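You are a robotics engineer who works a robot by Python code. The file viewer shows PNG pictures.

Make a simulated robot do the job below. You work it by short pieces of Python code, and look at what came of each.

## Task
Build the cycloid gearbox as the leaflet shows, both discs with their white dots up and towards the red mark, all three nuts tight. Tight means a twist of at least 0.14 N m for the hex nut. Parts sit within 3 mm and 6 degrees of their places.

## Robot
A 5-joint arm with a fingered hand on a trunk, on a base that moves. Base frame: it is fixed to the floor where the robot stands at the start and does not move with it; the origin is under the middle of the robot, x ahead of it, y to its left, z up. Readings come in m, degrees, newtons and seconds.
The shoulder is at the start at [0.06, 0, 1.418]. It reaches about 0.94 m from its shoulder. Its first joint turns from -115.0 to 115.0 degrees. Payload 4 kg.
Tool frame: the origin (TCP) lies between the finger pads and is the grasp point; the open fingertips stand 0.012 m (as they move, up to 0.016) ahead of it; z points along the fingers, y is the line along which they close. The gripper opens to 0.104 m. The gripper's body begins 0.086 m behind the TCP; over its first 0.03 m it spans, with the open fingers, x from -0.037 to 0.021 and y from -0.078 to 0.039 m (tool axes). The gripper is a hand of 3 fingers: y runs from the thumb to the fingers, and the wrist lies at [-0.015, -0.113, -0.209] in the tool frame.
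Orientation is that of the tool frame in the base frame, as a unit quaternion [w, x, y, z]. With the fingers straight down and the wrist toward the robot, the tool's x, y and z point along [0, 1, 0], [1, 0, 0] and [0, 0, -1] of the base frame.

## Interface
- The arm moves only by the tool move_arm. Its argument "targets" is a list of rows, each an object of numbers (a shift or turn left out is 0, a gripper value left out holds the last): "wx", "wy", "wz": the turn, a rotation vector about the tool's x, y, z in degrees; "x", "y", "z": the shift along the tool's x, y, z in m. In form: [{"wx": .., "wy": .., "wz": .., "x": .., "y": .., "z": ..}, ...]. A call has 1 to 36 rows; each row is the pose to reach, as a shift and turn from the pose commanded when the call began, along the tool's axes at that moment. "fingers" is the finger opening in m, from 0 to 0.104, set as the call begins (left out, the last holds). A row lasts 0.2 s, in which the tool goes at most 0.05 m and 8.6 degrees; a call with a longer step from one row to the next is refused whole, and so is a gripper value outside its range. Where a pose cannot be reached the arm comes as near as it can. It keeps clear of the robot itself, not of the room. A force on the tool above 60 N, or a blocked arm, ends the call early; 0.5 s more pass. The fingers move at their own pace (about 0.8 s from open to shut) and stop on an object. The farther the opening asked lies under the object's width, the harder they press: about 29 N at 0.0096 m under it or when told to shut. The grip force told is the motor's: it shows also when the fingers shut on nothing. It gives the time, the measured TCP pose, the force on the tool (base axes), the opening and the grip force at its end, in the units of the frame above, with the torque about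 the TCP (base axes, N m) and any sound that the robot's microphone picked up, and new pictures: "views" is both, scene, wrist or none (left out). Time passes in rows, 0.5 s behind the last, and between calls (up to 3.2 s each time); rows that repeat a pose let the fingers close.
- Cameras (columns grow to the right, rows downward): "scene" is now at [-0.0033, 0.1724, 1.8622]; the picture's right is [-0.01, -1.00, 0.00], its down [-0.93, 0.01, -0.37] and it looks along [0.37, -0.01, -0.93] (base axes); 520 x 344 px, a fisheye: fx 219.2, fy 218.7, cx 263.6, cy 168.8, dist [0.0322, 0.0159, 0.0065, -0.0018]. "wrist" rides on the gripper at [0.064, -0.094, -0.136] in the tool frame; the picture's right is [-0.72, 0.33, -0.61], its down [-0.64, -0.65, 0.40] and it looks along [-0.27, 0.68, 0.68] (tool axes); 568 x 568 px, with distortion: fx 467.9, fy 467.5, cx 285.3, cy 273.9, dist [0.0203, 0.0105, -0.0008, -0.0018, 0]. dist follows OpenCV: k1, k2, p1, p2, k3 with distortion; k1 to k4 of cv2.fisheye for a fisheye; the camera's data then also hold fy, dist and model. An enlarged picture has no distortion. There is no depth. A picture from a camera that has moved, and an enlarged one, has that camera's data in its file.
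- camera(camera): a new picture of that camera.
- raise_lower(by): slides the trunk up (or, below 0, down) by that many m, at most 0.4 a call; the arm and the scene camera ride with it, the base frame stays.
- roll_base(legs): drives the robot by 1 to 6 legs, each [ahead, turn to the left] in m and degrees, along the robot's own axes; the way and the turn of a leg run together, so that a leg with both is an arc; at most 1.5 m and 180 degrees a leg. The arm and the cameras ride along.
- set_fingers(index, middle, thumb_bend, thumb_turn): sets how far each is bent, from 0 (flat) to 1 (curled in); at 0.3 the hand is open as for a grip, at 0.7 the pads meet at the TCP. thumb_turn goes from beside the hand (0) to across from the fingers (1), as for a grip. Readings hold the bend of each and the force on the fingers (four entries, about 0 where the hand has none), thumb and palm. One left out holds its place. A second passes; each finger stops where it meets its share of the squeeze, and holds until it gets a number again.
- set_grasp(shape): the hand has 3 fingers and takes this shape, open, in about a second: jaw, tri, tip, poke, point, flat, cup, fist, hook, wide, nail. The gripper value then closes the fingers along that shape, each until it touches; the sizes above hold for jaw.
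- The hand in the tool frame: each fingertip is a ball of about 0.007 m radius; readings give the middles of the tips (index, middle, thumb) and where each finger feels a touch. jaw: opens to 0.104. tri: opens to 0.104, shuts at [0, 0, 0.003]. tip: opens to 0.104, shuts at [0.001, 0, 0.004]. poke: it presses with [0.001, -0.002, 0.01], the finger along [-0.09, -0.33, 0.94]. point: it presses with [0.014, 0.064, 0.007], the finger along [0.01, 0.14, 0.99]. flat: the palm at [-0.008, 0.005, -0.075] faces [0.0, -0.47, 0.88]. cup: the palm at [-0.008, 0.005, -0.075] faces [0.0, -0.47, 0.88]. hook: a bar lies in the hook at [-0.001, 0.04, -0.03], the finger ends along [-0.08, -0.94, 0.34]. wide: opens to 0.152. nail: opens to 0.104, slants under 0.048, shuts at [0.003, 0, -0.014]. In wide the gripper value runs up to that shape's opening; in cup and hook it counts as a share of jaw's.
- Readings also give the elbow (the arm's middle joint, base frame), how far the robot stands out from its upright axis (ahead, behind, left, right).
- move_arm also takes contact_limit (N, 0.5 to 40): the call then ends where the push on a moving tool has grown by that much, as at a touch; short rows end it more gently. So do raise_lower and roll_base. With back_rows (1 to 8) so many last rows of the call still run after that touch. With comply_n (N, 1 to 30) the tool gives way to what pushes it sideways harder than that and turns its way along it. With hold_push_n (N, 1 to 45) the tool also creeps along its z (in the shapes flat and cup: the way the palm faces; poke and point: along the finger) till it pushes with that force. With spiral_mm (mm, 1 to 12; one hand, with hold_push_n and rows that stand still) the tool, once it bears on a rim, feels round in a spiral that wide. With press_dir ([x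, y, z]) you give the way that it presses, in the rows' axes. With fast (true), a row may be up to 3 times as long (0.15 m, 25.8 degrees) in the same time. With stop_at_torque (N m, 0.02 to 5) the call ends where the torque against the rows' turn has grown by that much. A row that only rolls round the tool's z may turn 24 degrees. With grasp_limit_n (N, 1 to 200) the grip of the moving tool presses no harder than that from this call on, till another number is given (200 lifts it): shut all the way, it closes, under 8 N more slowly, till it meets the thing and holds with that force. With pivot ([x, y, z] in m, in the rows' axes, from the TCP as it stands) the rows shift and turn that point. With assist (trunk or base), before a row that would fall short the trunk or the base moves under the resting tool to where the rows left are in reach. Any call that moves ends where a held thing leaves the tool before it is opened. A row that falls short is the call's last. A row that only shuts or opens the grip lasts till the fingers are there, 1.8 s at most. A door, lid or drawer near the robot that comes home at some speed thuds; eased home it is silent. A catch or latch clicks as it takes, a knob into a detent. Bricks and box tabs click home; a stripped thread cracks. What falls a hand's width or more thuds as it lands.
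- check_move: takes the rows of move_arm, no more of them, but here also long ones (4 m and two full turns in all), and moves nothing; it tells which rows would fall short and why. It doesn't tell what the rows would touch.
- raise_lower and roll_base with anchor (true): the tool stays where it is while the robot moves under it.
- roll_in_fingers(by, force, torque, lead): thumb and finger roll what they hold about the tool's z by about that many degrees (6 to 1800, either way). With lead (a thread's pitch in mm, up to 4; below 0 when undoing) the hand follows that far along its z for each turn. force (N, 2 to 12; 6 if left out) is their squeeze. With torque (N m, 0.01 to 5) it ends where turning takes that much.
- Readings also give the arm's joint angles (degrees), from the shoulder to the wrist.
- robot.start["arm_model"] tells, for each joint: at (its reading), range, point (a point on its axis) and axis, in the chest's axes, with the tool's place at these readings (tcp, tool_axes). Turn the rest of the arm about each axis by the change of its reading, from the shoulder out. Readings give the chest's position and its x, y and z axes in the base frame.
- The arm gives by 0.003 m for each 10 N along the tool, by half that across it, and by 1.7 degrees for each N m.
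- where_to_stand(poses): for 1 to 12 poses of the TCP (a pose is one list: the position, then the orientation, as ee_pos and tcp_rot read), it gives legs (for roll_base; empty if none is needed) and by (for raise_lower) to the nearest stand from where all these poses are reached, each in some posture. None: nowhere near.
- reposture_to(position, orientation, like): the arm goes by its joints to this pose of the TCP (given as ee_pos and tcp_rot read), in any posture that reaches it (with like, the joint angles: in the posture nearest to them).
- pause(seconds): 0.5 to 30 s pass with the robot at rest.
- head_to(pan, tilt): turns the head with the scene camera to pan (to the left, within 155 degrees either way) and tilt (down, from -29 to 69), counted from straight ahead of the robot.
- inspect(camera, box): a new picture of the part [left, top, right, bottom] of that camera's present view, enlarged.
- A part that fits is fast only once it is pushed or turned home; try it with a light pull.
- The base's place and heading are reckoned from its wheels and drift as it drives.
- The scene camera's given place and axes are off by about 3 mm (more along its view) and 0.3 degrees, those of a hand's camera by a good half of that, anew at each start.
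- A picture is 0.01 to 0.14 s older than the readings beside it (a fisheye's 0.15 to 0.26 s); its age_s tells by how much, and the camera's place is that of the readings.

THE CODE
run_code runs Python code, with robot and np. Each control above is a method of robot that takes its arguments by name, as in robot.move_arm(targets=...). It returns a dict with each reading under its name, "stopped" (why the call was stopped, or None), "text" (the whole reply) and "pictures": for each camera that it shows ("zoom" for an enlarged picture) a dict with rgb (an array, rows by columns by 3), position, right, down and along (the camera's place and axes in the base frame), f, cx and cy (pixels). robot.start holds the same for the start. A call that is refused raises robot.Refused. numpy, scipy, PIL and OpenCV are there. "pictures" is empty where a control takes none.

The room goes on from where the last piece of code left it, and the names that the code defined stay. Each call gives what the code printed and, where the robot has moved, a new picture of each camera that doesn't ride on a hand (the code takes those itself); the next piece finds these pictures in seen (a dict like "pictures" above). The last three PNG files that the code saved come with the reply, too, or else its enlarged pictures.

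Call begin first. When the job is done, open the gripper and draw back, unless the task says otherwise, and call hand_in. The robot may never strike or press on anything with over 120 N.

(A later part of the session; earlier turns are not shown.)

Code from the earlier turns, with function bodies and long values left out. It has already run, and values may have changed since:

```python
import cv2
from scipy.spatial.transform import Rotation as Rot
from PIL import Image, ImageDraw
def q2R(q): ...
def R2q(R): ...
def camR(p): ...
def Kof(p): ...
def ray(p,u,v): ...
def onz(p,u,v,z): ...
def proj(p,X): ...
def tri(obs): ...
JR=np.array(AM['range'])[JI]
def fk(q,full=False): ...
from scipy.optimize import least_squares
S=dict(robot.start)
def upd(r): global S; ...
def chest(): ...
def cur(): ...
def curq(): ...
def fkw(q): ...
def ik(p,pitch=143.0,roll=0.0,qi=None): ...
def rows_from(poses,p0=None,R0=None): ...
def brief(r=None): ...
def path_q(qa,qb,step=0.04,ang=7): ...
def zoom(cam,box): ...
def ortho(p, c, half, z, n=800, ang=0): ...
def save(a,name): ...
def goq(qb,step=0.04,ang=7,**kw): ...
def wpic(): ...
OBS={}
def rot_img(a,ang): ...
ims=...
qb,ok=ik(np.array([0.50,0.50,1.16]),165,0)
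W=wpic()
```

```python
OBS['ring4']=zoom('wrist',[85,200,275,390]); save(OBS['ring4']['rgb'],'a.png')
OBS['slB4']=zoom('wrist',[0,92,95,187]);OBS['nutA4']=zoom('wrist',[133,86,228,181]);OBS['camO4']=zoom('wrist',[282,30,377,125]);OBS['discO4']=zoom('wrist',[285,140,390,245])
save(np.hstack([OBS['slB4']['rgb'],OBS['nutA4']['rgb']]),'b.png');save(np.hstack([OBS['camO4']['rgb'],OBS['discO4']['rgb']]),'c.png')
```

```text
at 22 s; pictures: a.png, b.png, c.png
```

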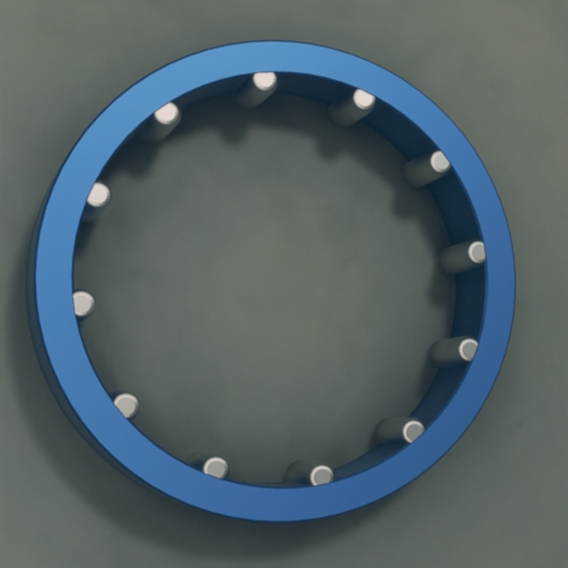

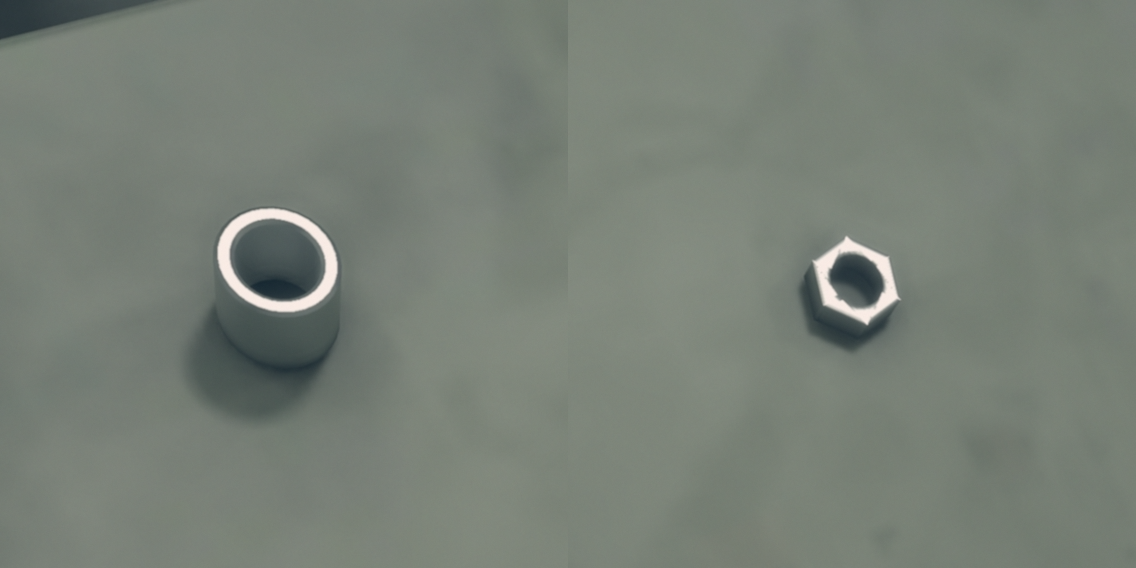

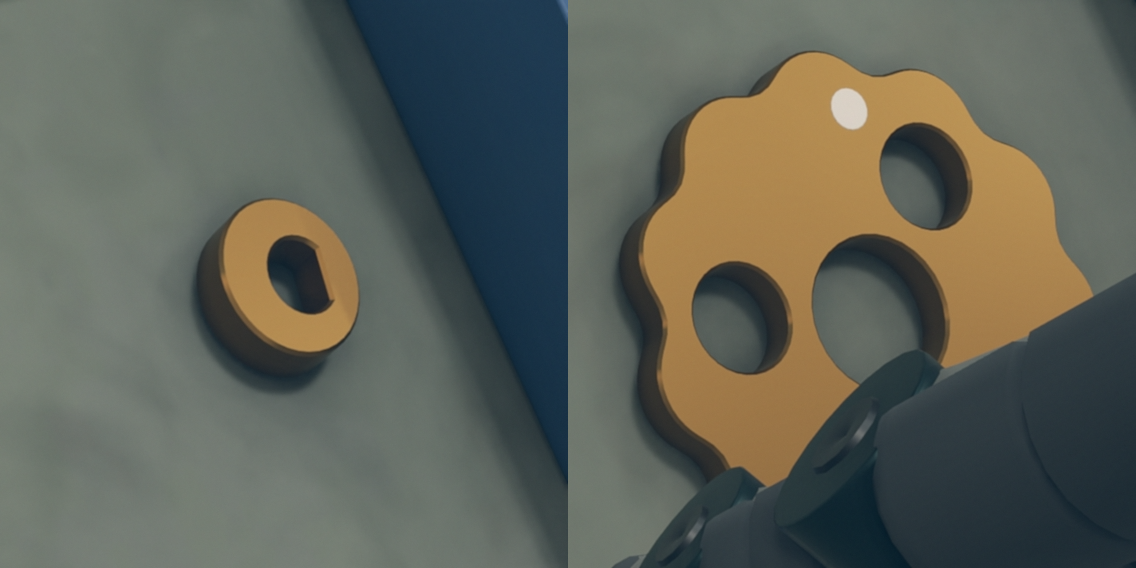

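```python
qb,ok=ik(np.array([0.33,0.45,1.16]),170,0);print(qb,ok)
r=goq(qb);brief()
W=wpic();save(W['rgb'],'a.png');OBS['w5']=W
def zat(X,half=47.5,cam='wrist',W_=None):
    W_=W if W_ is None else W_
    u,v=proj(W_,X)[0]; h,w=W_['rgb'].shape[:2]
    u=min(max(u,half),w-half);v=min(max(v,half),h-half)
    return zoom(cam,[u-half,v-half,u+half,v+half])
OBS['discD5']=zat([0.296,0.578,0.89],80);OBS['camD5']=zat([0.388,0.586,0.89])
save(np.hstack([OBS['discD5']['rgb'],OBS['camD5']['rgb']]),'b.png')
OBS['ring5']=zat([0.553,0.546,0.9],95);OBS['slB5']=zat([0.448,0.682,0.89])
save(np.hstack([OBS['ring5']['rgb'],OBS['slB5']['rgb']]),'c.png')
```

```text
[-57.4901  42.8177  96.2695  30.9129   0.    ] True
t 23.7 stop None p [0.3261, 0.4493, 1.1617] F [0.6, 1.2, -0.1] T [-0.02, 0.01, 0.01] open 0.1039 gf 0.1 q [-57.6  42.   97.3  30.2   0.1] base [0.0031, 0.0053, 0.0] cz 1.4178
at 24 s; pictures: scene, a.png, b.png, c.png
```

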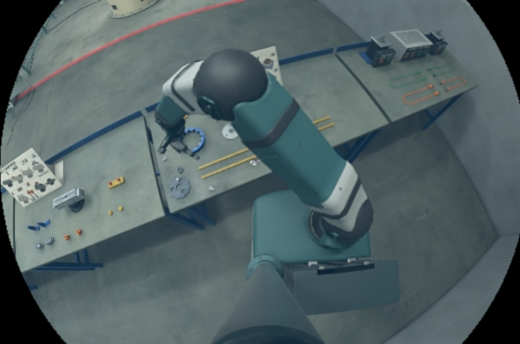

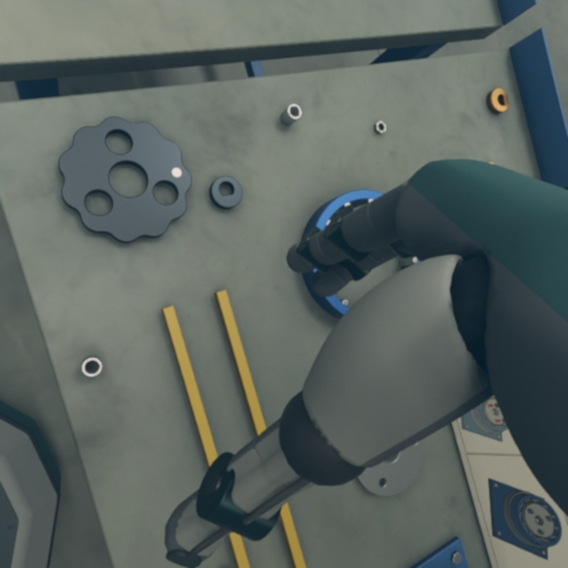

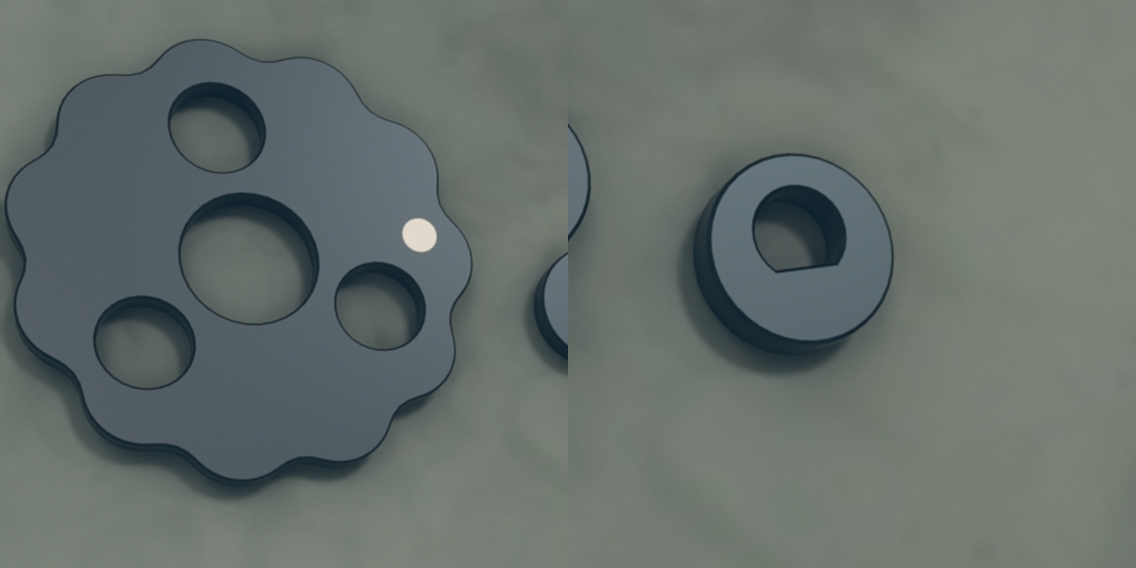

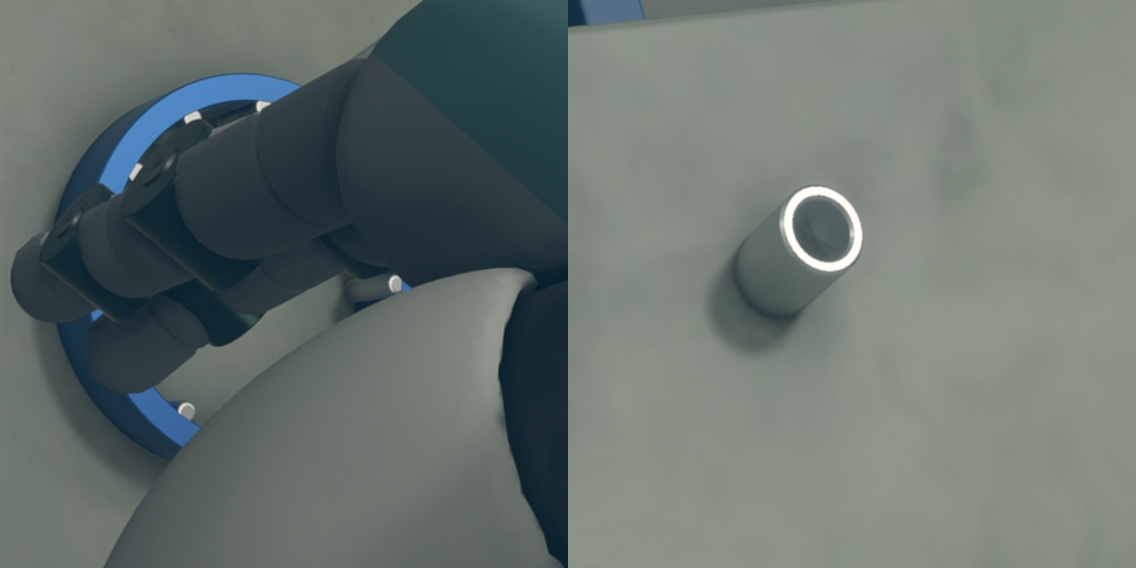

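```python
print(tri([(OBS['slB4'],277,260),(OBS['slB5'],253,229)]))
print(tri([(OBS['w4'],181,133),(OBS['w5'],381,127)]))
print(tri([(OBS['w4'],331,76),(OBS['w5'],500,99)]))
print(tri([(OBS['w4'],337,160),(OBS['w3'],87,69)]))
save(OBS['b2z']['rgb'],'a.png')
for k in ('w3','w4','w5'): print(k,OBS[k]['position'])
```

```text
(array([0.4381, 0.6864, 0.898 ]), [0.0005259229870731533, 0.0005259229870730529])
(array([0.5551, 0.7061, 0.8831]), [0.00047897546793948087, 0.00047897546793963])
(array([0.7408, 0.7939, 0.8813]), [3.4109631698801e-05, 3.410963169900059e-05])
(array([0.7344, 0.691 , 0.8838]), [0.00021829386965200722, 0.0002182938696520846])
w3 [0.4842 0.3472 1.3449]
w4 [0.4311 0.5175 1.3184]
w5 [0.2612 0.4625 1.3258]
at 24 s; pictures: a.png
```

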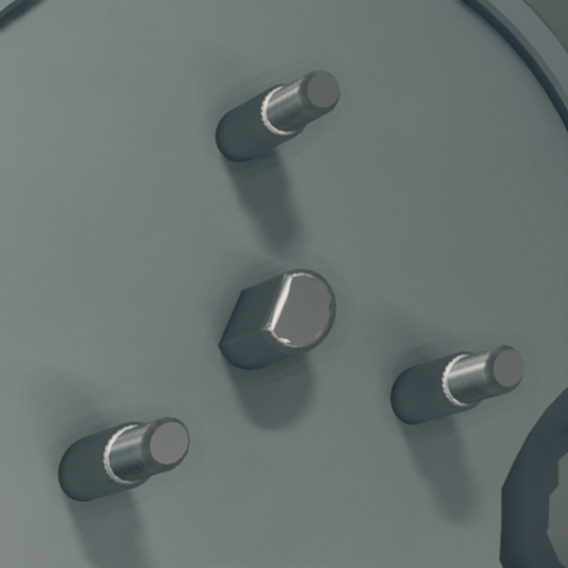

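```python
BA=22.8
def B2W(u,v,z=None):
    c,s=np.cos(np.radians(BA)),np.sin(np.radians(BA)); p=[c*u-s*v,s*u+c*v]
    return np.array(p+([z] if z is not None else []))
def W2B(p):
    c,s=np.cos(np.radians(BA)),np.sin(np.radians(BA)); return np.array([c*p[0]+s*p[1],-s*p[0]+c*p[1]]+list(p[2:]))
def gridimg(p,c,half,z,n=560,step=0.01,ang=None):
    ang=BA if ang is None else ang
    im=Image.fromarray(ortho(p,c,half,z,n,ang));d=ImageDraw.Draw(im,'RGBA')
    k=int(half/step)
    for i in range(-k,k+1):
        t=(n-1)/2+i*step*n/(2*half)
        col=(255,255,0,130) if i==0 else (255,255,255,50)
        d.line([(t,0),(t,n)],fill=col);d.line([(0,t),(n,t)],fill=col)
    return np.array(im)
for a,b in [((263,70),(320,91)),((508,412),(508,367)),((92,455),(169,443)),((275,322),(306,310))]:
    print(tri([(OBS['b1z'],*a),(OBS['b2z'],*b)]))
for a,b in [((208,351),(219,345))]:
    print('floor',tri([(OBS['b1z'],*a),(OBS['b2z'],*b)]))
cD=onz(OBS['discD5'],249,259,0.884);cc=onz(OBS['camD5'],233,247,0.884);co=onz(OBS['camO4'],290,275,0.884);cO=onz(OBS['discO4'],312,313,0.884);cR=onz(OBS['ring4'],276,281,0.903)
print(cD,cc,co,cO,cR)
save(np.hstack([gridimg(OBS['discD5'],cD,0.07,0.884),gridimg(OBS['discO4'],cO,0.07,0.884)]),'a.png')
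save(np.hstack([gridimg(OBS['camD5'],cc,0.028,0.884),gridimg(OBS['camO4'],co,0.028,0.884)]),'b.png')
cB=onz(OBS['b1'],283,287,0.91)
save(np.hstack([gridimg(OBS['ring4'],cR,0.084,0.903),gridimg(OBS['b1'],cB,0.084,0.91)]),'c.png')
```

```text
(array([0.6724, 0.1513, 0.9665]), [3.0007682918350263e-05, 3.0007682918423416e-05])
(array([0.6653, 0.093 , 0.9673]), [1.044520649550099e-05, 1.0445206495493596e-05])
(array([0.6182, 0.1283, 0.9677]), [0.0001725725221960645, 0.0001725725221960606])
(array([0.6517, 0.124 , 0.9537]), [6.823009836350604e-05, 6.823009836357633e-05])
floor (array([0.6455, 0.1266, 0.9307]), [0.0001655264559334637, 0.0001655264559334579])
[0.2876 0.5842 0.884 ] [0.38   0.5919 0.884 ] [0.7382 0.7918 0.884 ] [0.7358 0.6461 0.884 ] [0.534  0.5478 0.903 ]
at 24 s; pictures: a.png, b.png, c.png
```

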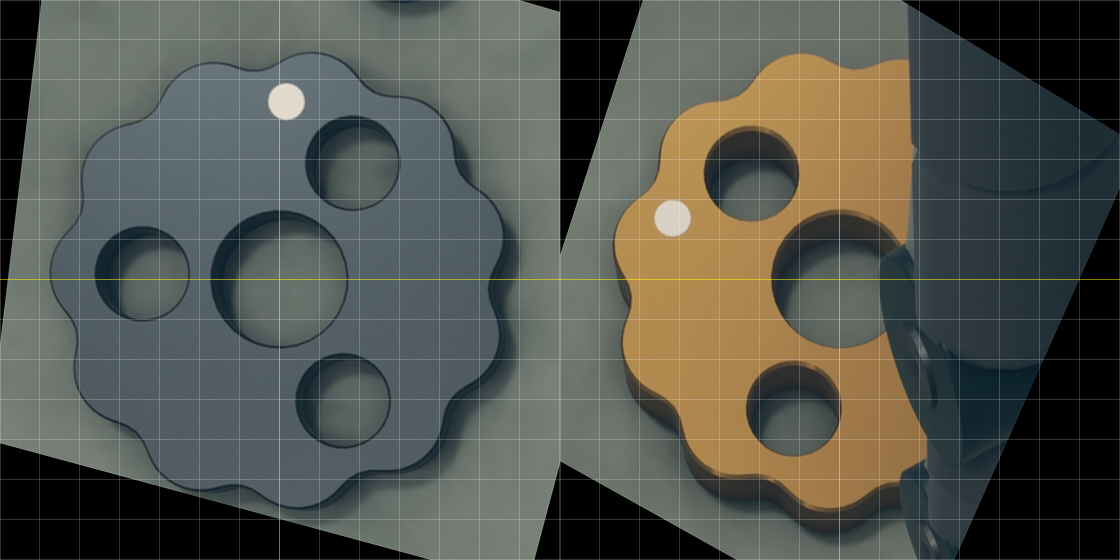

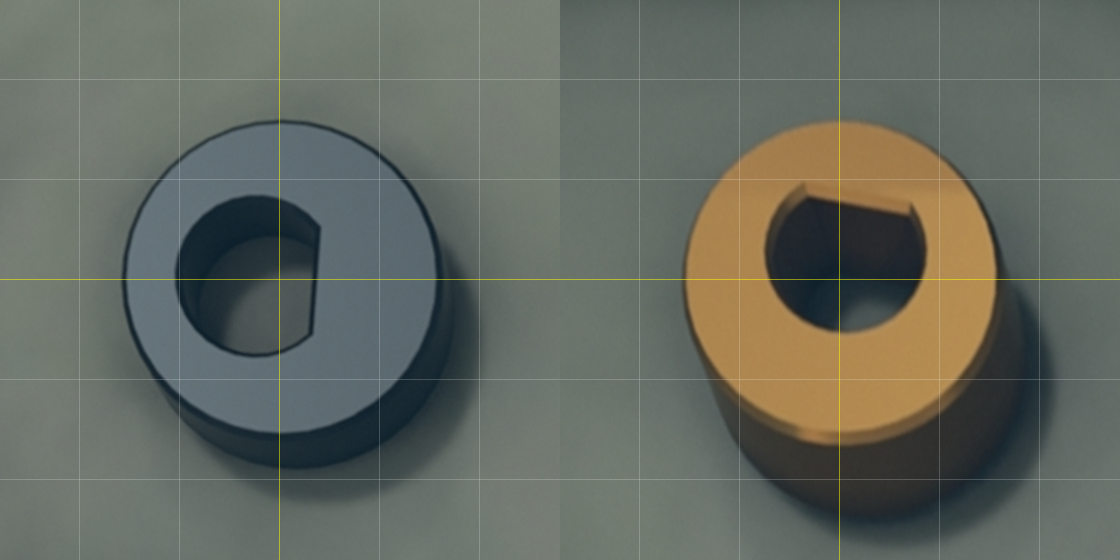

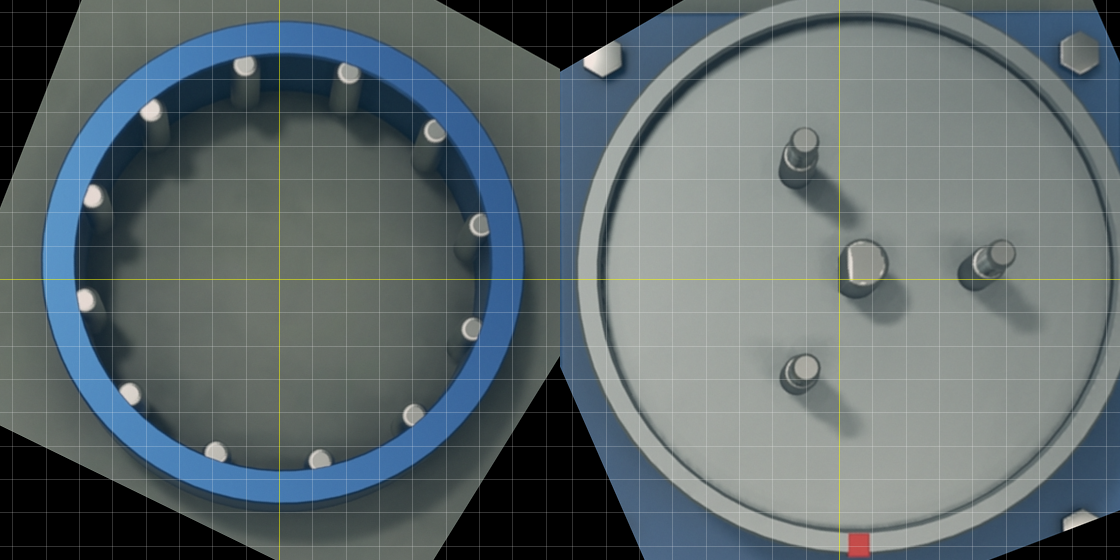

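```python
def wrap(a): return (a+180)%360-180
def basepose():
    x,y,h=S['robot x, y, heading']; b=W2B([x,y]); return np.array([b[0],b[1],wrap(h-BA)])
def legs_to(u,v,h,back=None):
    b=basepose();d=np.array([u,v])-b[:2];L=np.linalg.norm(d)
    if L<0.005: return [[0,float(wrap(h-b[2]))]]
    a=np.degrees(np.arctan2(d[1],d[0]))
    c1=abs(wrap(a-b[2]))+abs(wrap(h-a));c2=abs(wrap(a+180-b[2]))+abs(wrap(h-a-180))
    if back is None: back=c2<c1
    if back: a=a+180;L=-L
    legs=[[0,float(wrap(a-b[2]))],[float(L),0],[0,float(wrap(h-a))]]
    return [l for l in legs if abs(l[0])>1e-4 or abs(l[1])>0.3]
def drive(u,v,h,back=None,**kw):
    legs=legs_to(u,v,h,back);print('legs',np.round(legs,3).tolist())
    r=upd(robot.roll_base(legs=legs,**kw));print('base',basepose(),r['stopped']);return r
r=goq([-10,25,130,-12,0]);brief()
r=drive(0.11,0.05,0);print(r['text'])
```

```text
t 26.4 stop None p [0.5281, 0.1004, 1.1923] F [0.7, -0.8, -0.8] T [-0.03, 0.01, 0.02] open 0.1039 gf 0.1 q [-10.2  25.5 129.4 -11.8   0.1] base [0.0031, 0.0053, 0.0] cz 1.4173
legs [[0.0, 46.584], [0.115, 0.0], [0.0, -23.784]]
base [0.1061 0.0458 0.    ] None
clock: 31.1
ee_pos: [0.5267, 0.3779, 1.1926]
tcp_rot: [0.0, 0.479, 0.878, -0.001]
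wrist_force: [0.2, -0.5, -0.5]
torque: [-0.02, -0.04, 0.01]
opening: 0.1039
grasp_force: 0.2
shape: jaw
bend: [0.3, 0.3, 0.3, 0.97]
finger forces: [0.1, 0.1, 0.1, 0.1, 0.1, 0.0]
fingertips: [[0.0057, 0.0573, 0.0027], [-0.0106, 0.0594, 0.0044], [-0.0003, -0.0595, 0.0024]]
joint angles: [-10.2, 25.5, 0.0, 129.3, 0.0, -11.8, 0.1]
elbow: [0.2841, 0.2026, 1.709]
trunk travel left (down, up): [-0.931, 0.059]
robot x, y, heading: [0.0801, 0.0833, 22.8]
stands out: [0.606, 0.286, 0.326, 0.326]
chest position: [0.0777, 0.0819, 1.4186]
chest axes: [[0.9232, 0.3844, -0.0001], [-0.3844, 0.9232, -0.0004], [-0.0001, 0.0004, 1.0]]
head pan, tilt: [-0.8, 68.2]
at 31 s; pictures: scene
```

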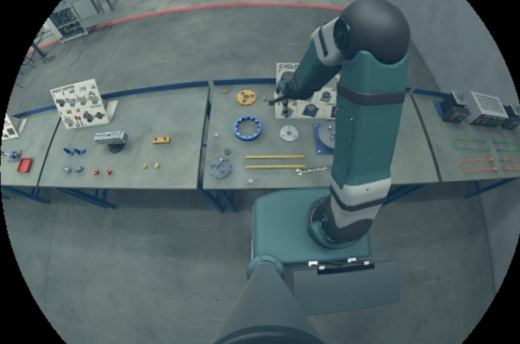

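```python
W=wpic();p,R=cur()
CT=R.T@(np.array(W['position'])-p);CR=R.T@camR(W);print(CT,CR.T)
def camq(q):
    p,R=fkw(q);return p+R@CT,R@CR
def ik_look(X,px,dist,pitch,roll,qi=None):
    n=np.array([(px[0]-285.3)/467.9,(px[1]-273.9)/467.5,1]);n=n/np.linalg.norm(n)*dist
    def f(x):
        q=[x[0],x[1],x[2],pitch-x[1]-x[2],roll];o,Rc=camq(q);return o+Rc@n-X
    qi=curq() if qi is None else qi
    s=least_squares(f,[qi[0],max(qi[1],30),max(qi[2],40)]);x=s.x
    q=np.array([x[0],x[1],x[2],pitch-x[1]-x[2],roll])
    return q,bool(np.linalg.norm(s.fun)<1e-3 and np.all(q>=JR[:,0]+1) and np.all(q<=JR[:,1]-1))
dotD=onz(OBS['discD5'],419,235,0.884);print(dotD,W2B(dotD))
cands=[((200,250),.33,165,0),((120,120),.28,150,0),((100,420),.30,140,0),((350,90),.30,175,0),((220,300),.26,143,0),((200,250),.30,160,45),((200,250),.30,160,-45),((200,250),.30,180,90),((200,250),.30,180,-90),((220,300),.30,195,0),((220,300),.32,125,0),((200,250),.45,170,0)]
QS=[]
for c in cands:
    q,ok=ik_look(dotD,*c);p,R=fkw(q);print(c,q,ok,W2B(p))
    if ok: QS.append(q)
```

```text
[ 0.0636 -0.0936 -0.1366] [[-0.7205  0.3251 -0.6126]
 [-0.6393 -0.6535  0.4051]
 [-0.2686  0.6835  0.6787]]
[0.3293 0.5999 0.884 ] [0.5361 0.4254 0.884 ]
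((200, 250), 0.33, 165, 0) [-40.9779  52.3317 109.8852   2.7831   0.    ] True [0.5035 0.3582 1.0336]
((120, 120), 0.28, 150, 0) [-31.8738  64.7158 119.5921 -34.3079   0.    ] True [0.5134 0.2786 0.9518]
((100, 420), 0.3, 140, 0) [-42.6084  56.57   113.8318 -30.4018   0.    ] True [0.5401 0.4095 1.0279]
((350, 90), 0.3, 175, 0) [-40.8072  60.6374 113.9652   0.3975   0.    ] True [0.4345 0.2972 0.9653]
((220, 300), 0.26, 143, 0) [-42.9694  67.4285 113.796  -38.2246   0.    ] True [0.4988 0.3758 0.9497]
((200, 250), 0.3, 160, 45) [-41.4261  57.5067 116.5849 -14.0916  45.    ] True [0.4761 0.3663 0.9943]
((200, 250), 0.3, 160, -45) [-42.8788  57.0414 106.0005  -3.0419 -45.    ] True [0.5342 0.3675 1.0101]
((200, 250), 0.3, 180, 90) [-44.7594  58.7982  97.7805  23.4213  90.    ] True [0.4947 0.4208 1.0164]
((200, 250), 0.3, 180, -90) [-46.8098  68.9036  72.5387  38.5577 -90.    ] True [0.5772 0.4316 1.0164]
((220, 300), 0.3, 195, 0) [-43.8373  86.0842  39.4559  69.46     0.    ] True [0.5556 0.4398 1.0105]
((220, 300), 0.32, 125, 0) [-44.271   75.7727 127.3579 -78.1306   0.    ] True [0.4444 0.3379 0.961 ]
((200, 250), 0.45, 170, 0) [-42.3083  34.8954 113.5219  21.5827   0.    ] True [0.486  0.3569 1.155 ]
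at 31 s; pictures: none, as the robot has not moved
```

```python
from scipy import ndimage as ndi
def dot_center(Zm):
    a=Zm['rgb'].astype(float);g=a.min(axis=2)
    g=ndi.gaussian_filter(g,1.0)
    h,w=g.shape
    thr=(g.max()+np.median(g))/2
    lab,n=ndi.label(g>thr);best=None
    for i in range(1,n+1):
        m=lab==i;A=m.sum()
        if A<200: continue
        ys,xs=np.nonzero(m)
        if xs.min()==0 or ys.min()==0 or xs.max()==w-1 or ys.max()==h-1: continue
        sc=g[m].mean()
        if best is None or sc>best[0]: best=(sc,xs.mean(),ys.mean(),A)
    return best
CAL=[];tiles=[]
for c in cands:
    c=(c[0],c[1]+0.02,c[2],c[3])
    q,ok=ik_look(dotD,*c)
    if not ok: continue
    r=goq(q);upd(robot.pause(seconds=0.5))
    W=wpic();Zm=zat(dotD,36);b=dot_center(Zm)
    CAL.append((Zm,b,cur(),W));print(c,b)
    t=Zm['rgb'].copy()
    if b: cv2.circle(t,(int(b[1]),int(b[2])),4,(255,0,0),-1)
    tiles.append(cv2.resize(t,(250,250)))
while len(tiles)%4: tiles.append(tiles[0]*0)
save(np.vstack([np.hstack(tiles[i:i+4]) for i in range(0,len(tiles),4)]),'a.png')
```

```text
((200, 250), 0.35000000000000003, 165, 0) (np.float64(217.0765860289286), np.float64(301.91251399776036), np.float64(269.17623180291156), np.int64(7144))
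((120, 120), 0.30000000000000004, 150, 0) (np.float64(208.76423568650057), np.float64(310.3272107555387), np.float64(244.8871425866313), np.int64(10562))
((100, 420), 0.32, 140, 0) (np.float64(190.3395087735144), np.float64(298.731030058651), np.float64(259.39250366568916), np.int64(10912))
((350, 90), 0.32, 175, 0) (np.float64(186.69323753648737), np.float64(295.5584343378183), np.float64(263.09585232958966), np.int64(8993))
((220, 300), 0.28, 143, 0) (np.float64(205.8539421575626), np.float64(311.88738839285713), np.float64(241.74285714285713), np.int64(8960))
((200, 250), 0.32, 160, 45) (np.float64(200.54780304944927), np.float64(316.37038761494586), np.float64(267.2488650913747), np.int64(8591))
((200, 250), 0.32, 160, -45) (np.float64(196.55554262653948), np.float64(330.5735872235872), np.float64(263.9194103194103), np.int64(8140))
((200, 250), 0.32, 180, 90) (np.float64(203.45128885090108), np.float64(317.3971623405191), np.float64(295.99296084469864), np.int64(9092))
((200, 250), 0.32, 180, -90) (np.float64(210.49532173031702), np.float64(309.1483522539403), np.float64(258.51162790697674), np.int64(9073))
((220, 300), 0.32, 195, 0) (np.float64(181.18734422629345), np.float64(265.47641453946596), np.float64(301.86836842724387), np.int64(8501))
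((220, 300), 0.34, 125, 0) (np.float64(204.86616411853925), np.float64(180.79988694177501), np.float64(370.08121349161485), np.int64(5307))
((200, 250), 0.47000000000000003, 170, 0) (np.float64(207.11511262074973), np.float64(124.556), np.float64(424.0724705882353), np.int64(4250))
at 72 s; pictures: scene, a.png
```

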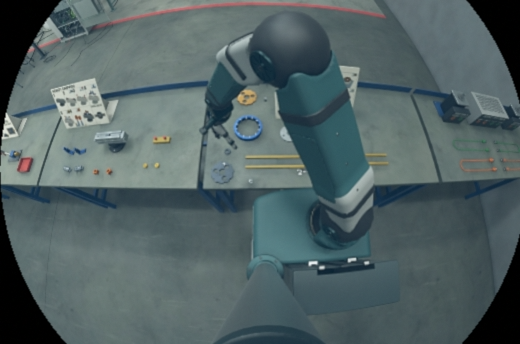

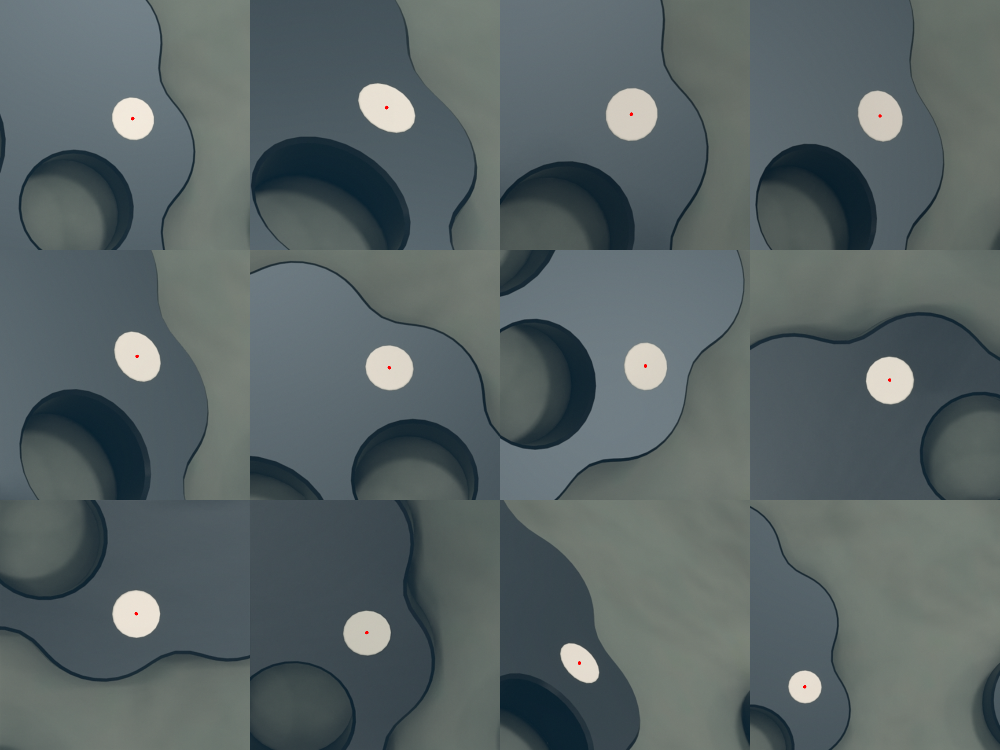

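```python
brief()
def corr(p,d):
    R=camR(p);q=dict(p);q['position']=np.array(p['position'])+R@d[:3];R2=R@Rot.from_rotvec(d[3:6]).as_matrix()
    q['right'],q['down'],q['along']=R2[:,0],R2[:,1],R2[:,2];return q
def solve(idx,prior=True):
    def f(x):
        res=[]
        for i in idx:
            Zm,b,_,_=CAL[i];o,d=ray(corr(Zm,x[3:]),b[1],b[2]);v=x[:3]-o;res+=list((v-d*(v@d))*1000)
        return np.r_[res,x[3:6]*1000/1.5*0.15,x[6:]/np.radians(0.15)*0.15]
    s=least_squares(f,np.r_[dotD,np.zeros(6)],x_scale=1e-3);return s
for idx in (range(12),range(10),range(9)):
    s=solve(idx);print(s.x[:3],s.x[3:6]*1000,np.degrees(s.x[6:]),np.linalg.norm(s.fun[:-6].reshape(-1,3),axis=1))
for Zm,b,c,W_ in CAL: print(W2B(onz(Zm,b[1],b[2],0.884)),Zm['position'],W_['position'],Zm['age_s'],c[1].T@(np.array(Zm['position'])-c[0]))
```

```text
t 71.6 stop None p [0.3056, 0.5105, 1.1744] F [-0.1, -0.1, 0.0] T [0.01, -0.01, 0.01] open 0.0985 gf 0.1 q [-42.3  31.4 115.5  23.2   0. ] base [0.0801, 0.0833, 22.9] cz 1.4186
[0.3279 0.6004 0.8818] [-32.9621  29.0084   6.7523] [5.3095 5.4706 0.7062] [5.4799 2.1492 6.7604 4.3738 1.6205 3.2509 3.1046 2.2254 0.5752 3.5579 8.6659 6.6761]
[0.3276 0.5989 0.8897] [ 0.6937  3.6693 -1.908 ] [ 0.516  -0.3494  0.0216] [0.2466 0.2928 0.8187 0.6351 0.5131 1.4356 1.0225 0.3815 0.6287 0.9539]
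[0.3278 0.5993 0.8879] [-0.6672  4.4995 -1.3054] [ 0.6263 -0.2104  0.0994] [0.3341 0.0972 0.7424 0.5914 0.5566 1.1658 0.9476 0.3387 0.5068]
[0.5378 0.4263 0.884 ] [0.2463 0.5178 1.2135] [0.2463 0.5178 1.2135] 0.037 [ 0.0642 -0.0938 -0.1361]
[0.5394 0.4285 0.884 ] [0.2667 0.4175 1.1125] [0.2667 0.4175 1.1125] 0.05 [ 0.0644 -0.0934 -0.134 ]
[0.5377 0.4268 0.884 ] [0.2308 0.5159 1.1778] [0.2308 0.5159 1.1778] 0.047 [ 0.0636 -0.0942 -0.1358]
[0.5376 0.4272 0.884 ] [0.2193 0.453  1.147 ] [0.2193 0.453  1.147 ] 0.044 [ 0.0649 -0.093  -0.1352]
[0.54   0.4287 0.884 ] [0.2082 0.4717 1.099 ] [0.2082 0.4717 1.099 ] 0.025 [ 0.0652 -0.0933 -0.1351]
[0.5388 0.4242 0.884 ] [0.2536 0.5275 1.1861] [0.2536 0.5275 1.1861] 0.038 [ 0.0624 -0.0929 -0.1372]
[0.5381 0.4295 0.884 ] [0.2614 0.4743 1.1691] [0.2614 0.4743 1.1691] 0.05 [ 0.0643 -0.0926 -0.1347]
[0.5349 0.4226 0.884 ] [0.323  0.6375 1.1996] [0.323  0.6375 1.1996] 0.044 [ 0.0636 -0.0929 -0.1352]
[0.5341 0.4277 0.884 ] [0.3357 0.5615 1.2004] [0.3357 0.5615 1.2004] 0.037 [ 0.0635 -0.0938 -0.1351]
[0.5345 0.4239 0.884 ] [0.3011 0.6976 1.1855] [0.3011 0.6976 1.1855] 0.032 [ 0.0638 -0.0937 -0.1348]
[0.5176 0.4152 0.884 ] [0.1591 0.3752 1.0717] [0.1591 0.3752 1.0717] 0.043 [ 0.0647 -0.0946 -0.1352]
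[0.5137 0.4105 0.884 ] [0.2388 0.5174 1.3373] [0.2388 0.5174 1.3373] 0.039 [ 0.0636 -0.0936 -0.1351]
at 72 s; pictures: none, as the robot has not moved
```

```python
qa,_=ik_look(dotD,(220,300),.32,195,0);qb,_=ik_look(dotD,(220,300),.34,125,0)
for p,R in path_q(qa,qb): print(W2B(p),W2B(p+R@[0,0.059,0.003]),W2B(p+R@[0,-0.06,0.002]))
W=wpic();save(W['rgb'],'a.png')
z=zoom('scene',[195,110,285,200]);save(z['rgb'],'b.png')
print(S['text'])
```

```text
[0.5566 0.447  0.9924] [0.5841 0.4737 0.9474] [0.5259 0.4173 1.0346]
[0.5548 0.4457 0.9597] [0.5852 0.4753 0.9186] [0.5214 0.4134 0.9978]
[0.5509 0.4424 0.9319] [0.5839 0.4745 0.8949] [0.5152 0.4077 0.9655]
[0.5451 0.4372 0.9093] [0.5804 0.4716 0.8768] [0.5073 0.4005 0.938 ]
[0.5374 0.4302 0.8923] [0.5748 0.4666 0.8645] [0.4979 0.3917 0.9159]
[0.5281 0.4215 0.881 ] [0.5671 0.4596 0.8583] [0.4872 0.3816 0.8993]
[0.5172 0.4113 0.8757] [0.5576 0.4508 0.8582] [0.4753 0.3704 0.8886]
[0.505  0.3998 0.8765] [0.5463 0.4402 0.8644] [0.4624 0.3582 0.8838]
[0.4916 0.3871 0.8835] [0.5336 0.4282 0.8768] [0.4487 0.3451 0.8852]
[0.4773 0.3735 0.8967] [0.5195 0.4148 0.8955] [0.4345 0.3315 0.8927]
[0.4622 0.359  0.9159] [0.5043 0.4003 0.9204] [0.4199 0.3175 0.9064]
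[0.4466 0.3441 0.9412] [0.4882 0.3849 0.9511] [0.4052 0.3034 0.9261]
[0.4307 0.3288 0.9721] [0.4714 0.3688 0.9875] [0.3905 0.2892 0.9517]
clock: 71.6
ee_pos: [0.3056, 0.5105, 1.1744]
tcp_rot: [-0.051, 0.21, 0.949, -0.228]
wrist_force: [-0.1, -0.1, 0.0]
mean force: [-0.27, 0.09, -0.37]
torque: [0.01, -0.01, 0.01]
opening: 0.0985
grasp_force: 0.1
shape: jaw
bend: [0.31, 0.3, 0.33, 0.97]
finger forces: [0.0, 0.0, 0.0, 0.0, 0.1, 0.0]
fingertips: [[0.0055, 0.0563, 0.003], [-0.0106, 0.0594, 0.0044], [-0.0003, -0.0595, 0.0024]]
joint angles: [-42.3, 31.4, 0.0, 115.5, 0.0, 23.2, 0.0]
elbow: [0.2224, 0.2952, 1.6876]
trunk travel left (down, up): [-0.931, 0.059]
robot x, y, heading: [0.0801, 0.0833, 22.9]
stands out: [0.451, 0.286, 0.372, 0.326]
chest position: [0.0778, 0.0816, 1.4186]
chest axes: [[0.9227, 0.3854, -0.0001], [-0.3854, 0.9227, -0.0002], [0.0, 0.0003, 1.0]]
head pan, tilt: [-0.8, 68.2]
at 72 s; pictures: a.png, b.png
```

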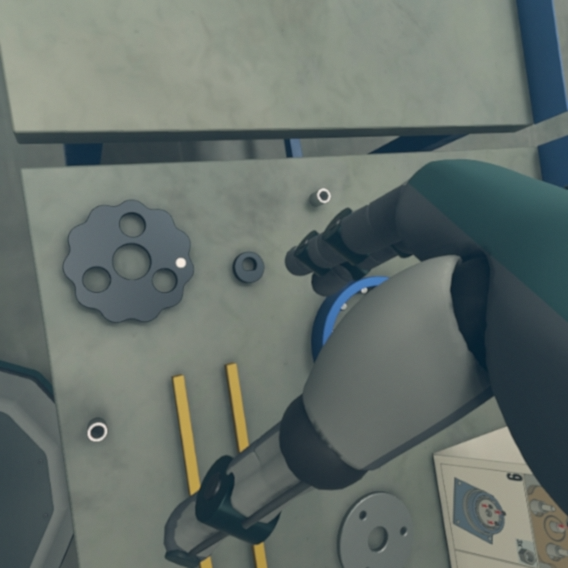

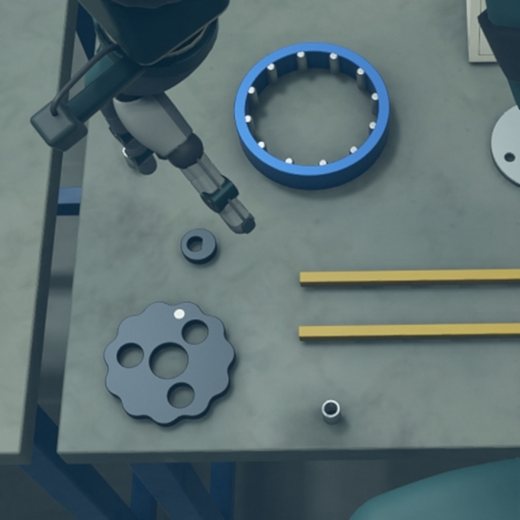

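```python
MISHAPS=['calibration sweep: fingertips brushed the bench top and pushed the dark disc about 2 cm']
def curpr():
    q=curq();return q[1]+q[2]+q[3],q[4]
HANDPTS=np.array([[0.006,0.066,0.011],[-0.011,0.066,0.011],[0,-0.066,0.01],[0,0,0.011],[0.09,-0.11,-0.14],[0.09,-0.07,-0.11],[-0.04,-0.078,-0.086],[0.024,0.074,-0.05]])
def path_c(p1,pitch=143.0,roll=0.0,step=0.04,ang=7,p0=None,pr0=None):
    if p0 is None: p0=cur()[0]
    pi0,r0=curpr() if pr0 is None else pr0
    p1=np.array(p1,float);n=max(1,int(np.ceil(np.linalg.norm(p1-p0)/step)))
    while True:
        ps=[];qi=curq();allok=True
        for i in range(n+1):
            t=i/n;p=p0+(p1-p0)*t;q,ok=ik(p,pi0+(pitch-pi0)*t,r0+(roll-r0)*t,qi);qi=q;allok&=bool(ok) or i==0
            ps.append((p,fkw(q)[1]))
        m=max(np.degrees(Rot.from_matrix(ps[i][1].T@ps[i+1][1]).magnitude()) for i in range(n))
        if m<=ang: return ps[1:],allok
        n=int(np.ceil(n*m/ang))+1
def go(p1,pitch=143.0,roll=0.0,step=0.04,ang=7,zmin=0.905,hold=0,force=False,**kw):
    ps,ok=path_c(p1,pitch,roll,step,ang)
    if not ok and not force: raise Exception('path not in reach')
    lo=min((p+HANDPTS@R.T)[:,2].min() for p,R in ps)
    if zmin is not None and lo<zmin: raise Exception('path too low %.3f'%lo)
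    ps=ps+[ps[-1]]*hold
    while ps:
        r=upd(robot.move_arm(targets=rows_from(ps[:36]),**kw)); ps=ps[36:]
        if r['stopped']: print('STOP',r['stopped']);break
    return r
_goq=goq
def goq(qb,zmin=0.99,**kw):
    ps=path_q(curq(),np.array(qb,float))
    lo=min((p+HANDPTS@R.T)[:,2].min() for p,R in ps)
    if lo<zmin: raise Exception('joint path too low %.3f'%lo)
    return _goq(qb,**kw)
Z0=dict(x=0,y=0,z=0)
r=upd(robot.move_arm(targets=[Z0]*3,fingers=0.104));brief();print(S['bend'])
for i in range(8):
    if i%2: r=upd(robot.pause(seconds=0.5))
    else: r=upd(robot.move_arm(targets=[dict(x=0,y=0.002*(1 if i%4 else -1),z=0)]*2))
    W=wpic();p,R=cur();print(p,W['position'],R.T@(np.array(W['position'])-p),fkw(curq())[0]-p,W['along'])
```

```text
t 72.3 stop None p [0.3055, 0.5104, 1.1744] F [0.3, 0.3, 0.5] T [-0.03, 0.02, 0.01] open 0.0985 gf 0.3 q [-42.3  31.4 115.5  23.2   0. ] base [0.0801, 0.0833, 22.9] cz 1.4186
[0.31, 0.3, 0.33, 0.97]
[0.3061 0.5086 1.1743] [0.2371 0.5154 1.3362] [ 0.0656 -0.094  -0.1337] [-0.0017 -0.0001  0.0002] [ 0.3694  0.1586 -0.9156]
[0.3061 0.5086 1.1744] [0.2371 0.5155 1.3362] [ 0.0656 -0.0939 -0.1337] [-0.0021 -0.0009 -0.0006] [ 0.3694  0.1587 -0.9156]
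[0.3058 0.5102 1.1739] [0.2372 0.5174 1.3362] [ 0.0654 -0.0937 -0.1343] [-0.0006  0.      0.0007] [ 0.3705  0.1572 -0.9154]
[0.3058 0.5101 1.1738] [0.2371 0.5173 1.3361] [ 0.0655 -0.0938 -0.1343] [-0.001  -0.0007  0.0004] [ 0.3705  0.1572 -0.9154]
[0.304  0.5096 1.1743] [0.2384 0.5169 1.3365] [ 0.0627 -0.0925 -0.1348] [ 0.0003 -0.001   0.0006] [ 0.3694  0.1572 -0.9158]
[0.304  0.5096 1.1744] [0.2384 0.5169 1.3366] [ 0.0627 -0.0925 -0.1348] [ 0.0002 -0.0014 -0.0002] [ 0.3694  0.1572 -0.9158]
[0.3058 0.511  1.1731] [0.2389 0.5183 1.3361] [ 0.0639 -0.0933 -0.1353] [-0.0006 -0.0006  0.0003] [ 0.369   0.1573 -0.9161]
[0.3057 0.5109 1.1731] [0.2388 0.5181 1.3361] [ 0.0639 -0.0934 -0.1353] [-0.0006 -0.0006  0.0004] [ 0.3691  0.1576 -0.916 ]
at 77 s; pictures: scene
```

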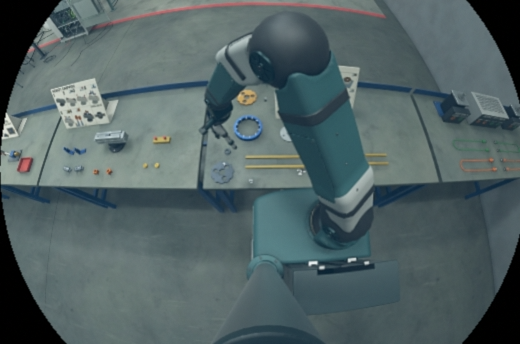

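```python
r=upd(robot.move_arm(targets=[Z0]*2,fingers=0.05));print(S['opening'],S['bend'],S['fingertips'])
r=upd(robot.move_arm(targets=[Z0]*2,fingers=0.104));print(S['opening'],S['bend'],S['fingertips'])
W=wpic();dotD=onz(W,181,263,0.884)
for i in range(10):
    r=upd(robot.move_arm(targets=[dict(x=0,y=0.002*(1 if i%2 else -1),z=0)]*2));upd(robot.pause(seconds=0.5))
    W=wpic();p,R=cur();Zm=zoom('wrist',[145,227,217,299]);b=dot_center(Zm)
    print(p,Zm['position'],onz(Zm,b[1],b[2],0.884),round(b[1],1),round(b[2],1),Zm['along'])
```

```text
0.049 [0.51, 0.51, 0.51, 1.0] [[0.0051, 0.0321, 0.004], [-0.011, 0.032, 0.0036], [-0.0004, -0.0321, 0.0024]]
0.0991 [0.3, 0.3, 0.34, 0.97] [[0.0059, 0.0591, 0.0026], [-0.0121, 0.0592, 0.0043], [-0.0002, -0.059, 0.0023]]
[0.3058 0.5104 1.1724] [0.2376 0.5179 1.3367] [0.312 0.578 0.884] 288.5 285.0 [ 0.3679  0.1582 -0.9163]
[0.306  0.5111 1.1712] [0.2376 0.5193 1.335 ] [0.3123 0.5784 0.884 ] 283.0 295.8 [ 0.3697  0.1592 -0.9154]
[0.3046 0.5094 1.1736] [0.2381 0.5184 1.3383] [0.3136 0.5786 0.884 ] 287.4 286.8 [ 0.3698  0.1581 -0.9156]
[0.3061 0.5102 1.1727] [0.2377 0.5187 1.3359] [0.3124 0.578  0.884 ] 280.1 291.1 [ 0.3704  0.1587 -0.9153]
[0.3053 0.5107 1.1744] [0.2379 0.5172 1.3379] [0.3131 0.5771 0.884 ] 284.2 285.4 [ 0.3702  0.1575 -0.9155]
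[0.306  0.5123 1.1732] [0.2385 0.5204 1.3362] [0.3129 0.5795 0.884 ] 279.9 295.6 [ 0.3696  0.1592 -0.9155]
[0.3053 0.51   1.1742] [0.2378 0.5182 1.3374] [0.3125 0.5794 0.884 ] 283.8 280.5 [ 0.3697  0.1591 -0.9154]
[0.3059 0.5127 1.1731] [0.2386 0.5189 1.336 ] [0.3128 0.5786 0.884 ] 278.7 291.1 [ 0.3698  0.1594 -0.9153]
[0.3064 0.51   1.173 ] [0.2394 0.5182 1.3365] [0.3146 0.5784 0.884 ] 284.3 284.9 [ 0.3707  0.1582 -0.9152]
[0.3056 0.5115 1.1726] [0.2388 0.5181 1.3349] [0.3118 0.577  0.884 ] 277.1 286.5 [ 0.3682  0.1576 -0.9163]
at 95 s; pictures: scene, 172_zoom.png, 176_zoom.png, 180_zoom.png
```

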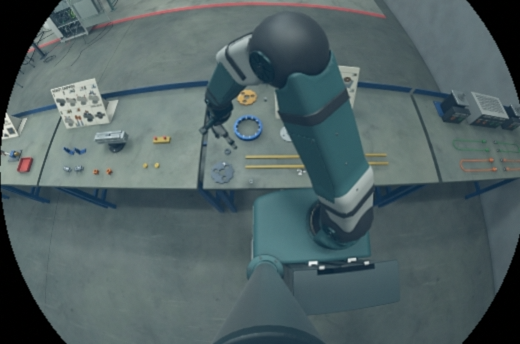

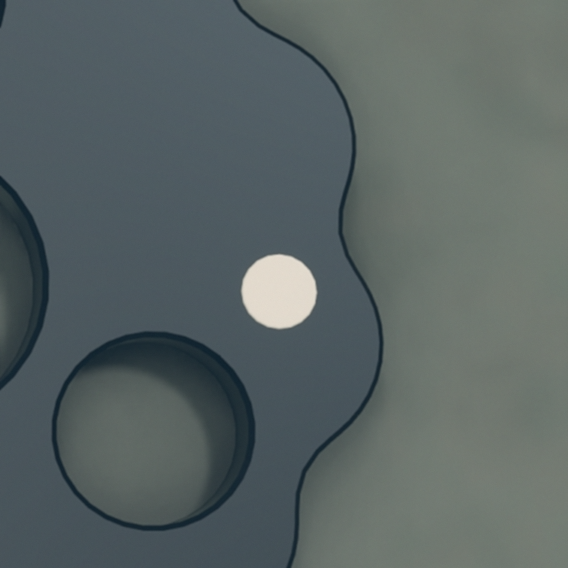

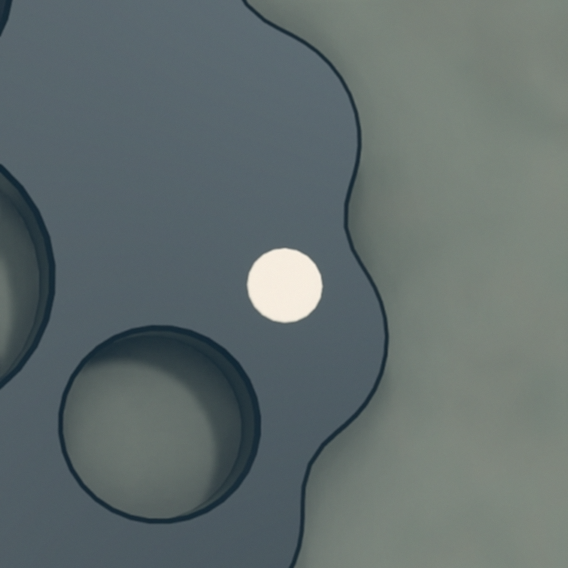

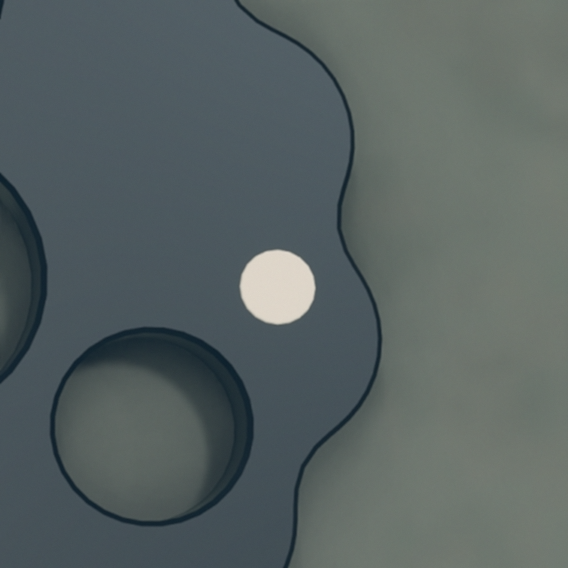

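```python
def tips_overlay(Zm):
    t=Zm['rgb'].copy();Rc=camR(Zm);Rt=Rc@CR.T;pt=np.array(Zm['position'])-Rt@CT
    for f in S['fingertips']:
        X=pt+Rt@np.array(f);uv=proj(Zm,X)[0];rad=0.007*Zm['f']/np.linalg.norm(X-Zm['position'])
        cv2.circle(t,(int(uv[0]),int(uv[1])),int(rad),(255,0,0),1)
    uv=proj(Zm,pt)[0];cv2.drawMarker(t,(int(uv[0]),int(uv[1])),(0,255,0),cv2.MARKER_CROSS,10,1)
    return t
CT=np.array([0.064,-0.0935,-0.1355])
r=go(B2W(0.50,0.25,1.08));brief()
ims=[];ims2=[]
for sh,op in (('jaw',0.03),('tip',0.03),('tip',0.015),('nail',0.03),('nail',0.015)):
    upd(robot.set_grasp(shape=sh));upd(robot.move_arm(targets=[Z0]*3,fingers=op));print(sh,op,S['opening'],S['bend'],S['fingertips'])
    ims.append(cv2.resize(tips_overlay(zoom('wrist',[130,230,370,470])),(400,400)))
    Sc=robot.camera(camera='scene')['pictures']['scene']
    ims2.append(cv2.resize(zat(cur()[0]+[0,0,0.03],28,'scene',Sc)['rgb'],(400,400)))
save(np.vstack([np.hstack(ims[:3]),np.hstack(ims2[:3])]),'a.png');save(np.vstack([np.hstack(ims[3:]),np.hstack(ims2[3:])]),'b.png')
```

```text
t 96.4 stop None p [0.3638, 0.4239, 1.0811] F [0.3, -0.5, 0.1] T [-0.02, 0.03, 0.02] open 0.0991 gf 0.1 q [-29.2  41.8 140.1 -38.8  -0.3] base [0.0801, 0.0833, 22.9] cz 1.4186
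jaw 0.03 0.0291 [0.59, 0.59, 0.59, 1.0] [[0.0056, 0.0215, 0.0043], [-0.0108, 0.0233, 0.004], [-0.0001, -0.0226, 0.0033]]
tip 0.03 0.0308 [0.58, 0.93, 0.58, 1.0] [[0.0004, 0.0222, 0.0043], [-0.0086, -0.0041, -0.0465], [-0.0003, -0.0221, 0.0026]]
tip 0.015 0.0115 [0.64, 0.93, 0.66, 1.0] [[0.0009, 0.0131, 0.0047], [-0.0086, -0.0041, -0.0465], [-0.0001, -0.0137, 0.0032]]
nail 0.03 0.031 [0.7, 0.93, 0.5, 1.0] [[0.0009, 0.0217, -0.0144], [-0.0086, -0.0041, -0.0465], [0.001, -0.0231, -0.0155]]
nail 0.015 0.0142 [0.73, 0.93, 0.5, 1.0] [[0.003, 0.0143, -0.0143], [-0.0086, -0.0041, -0.0465], [0.0011, -0.0155, -0.0153]]
at 112 s; pictures: scene, a.png, b.png
```

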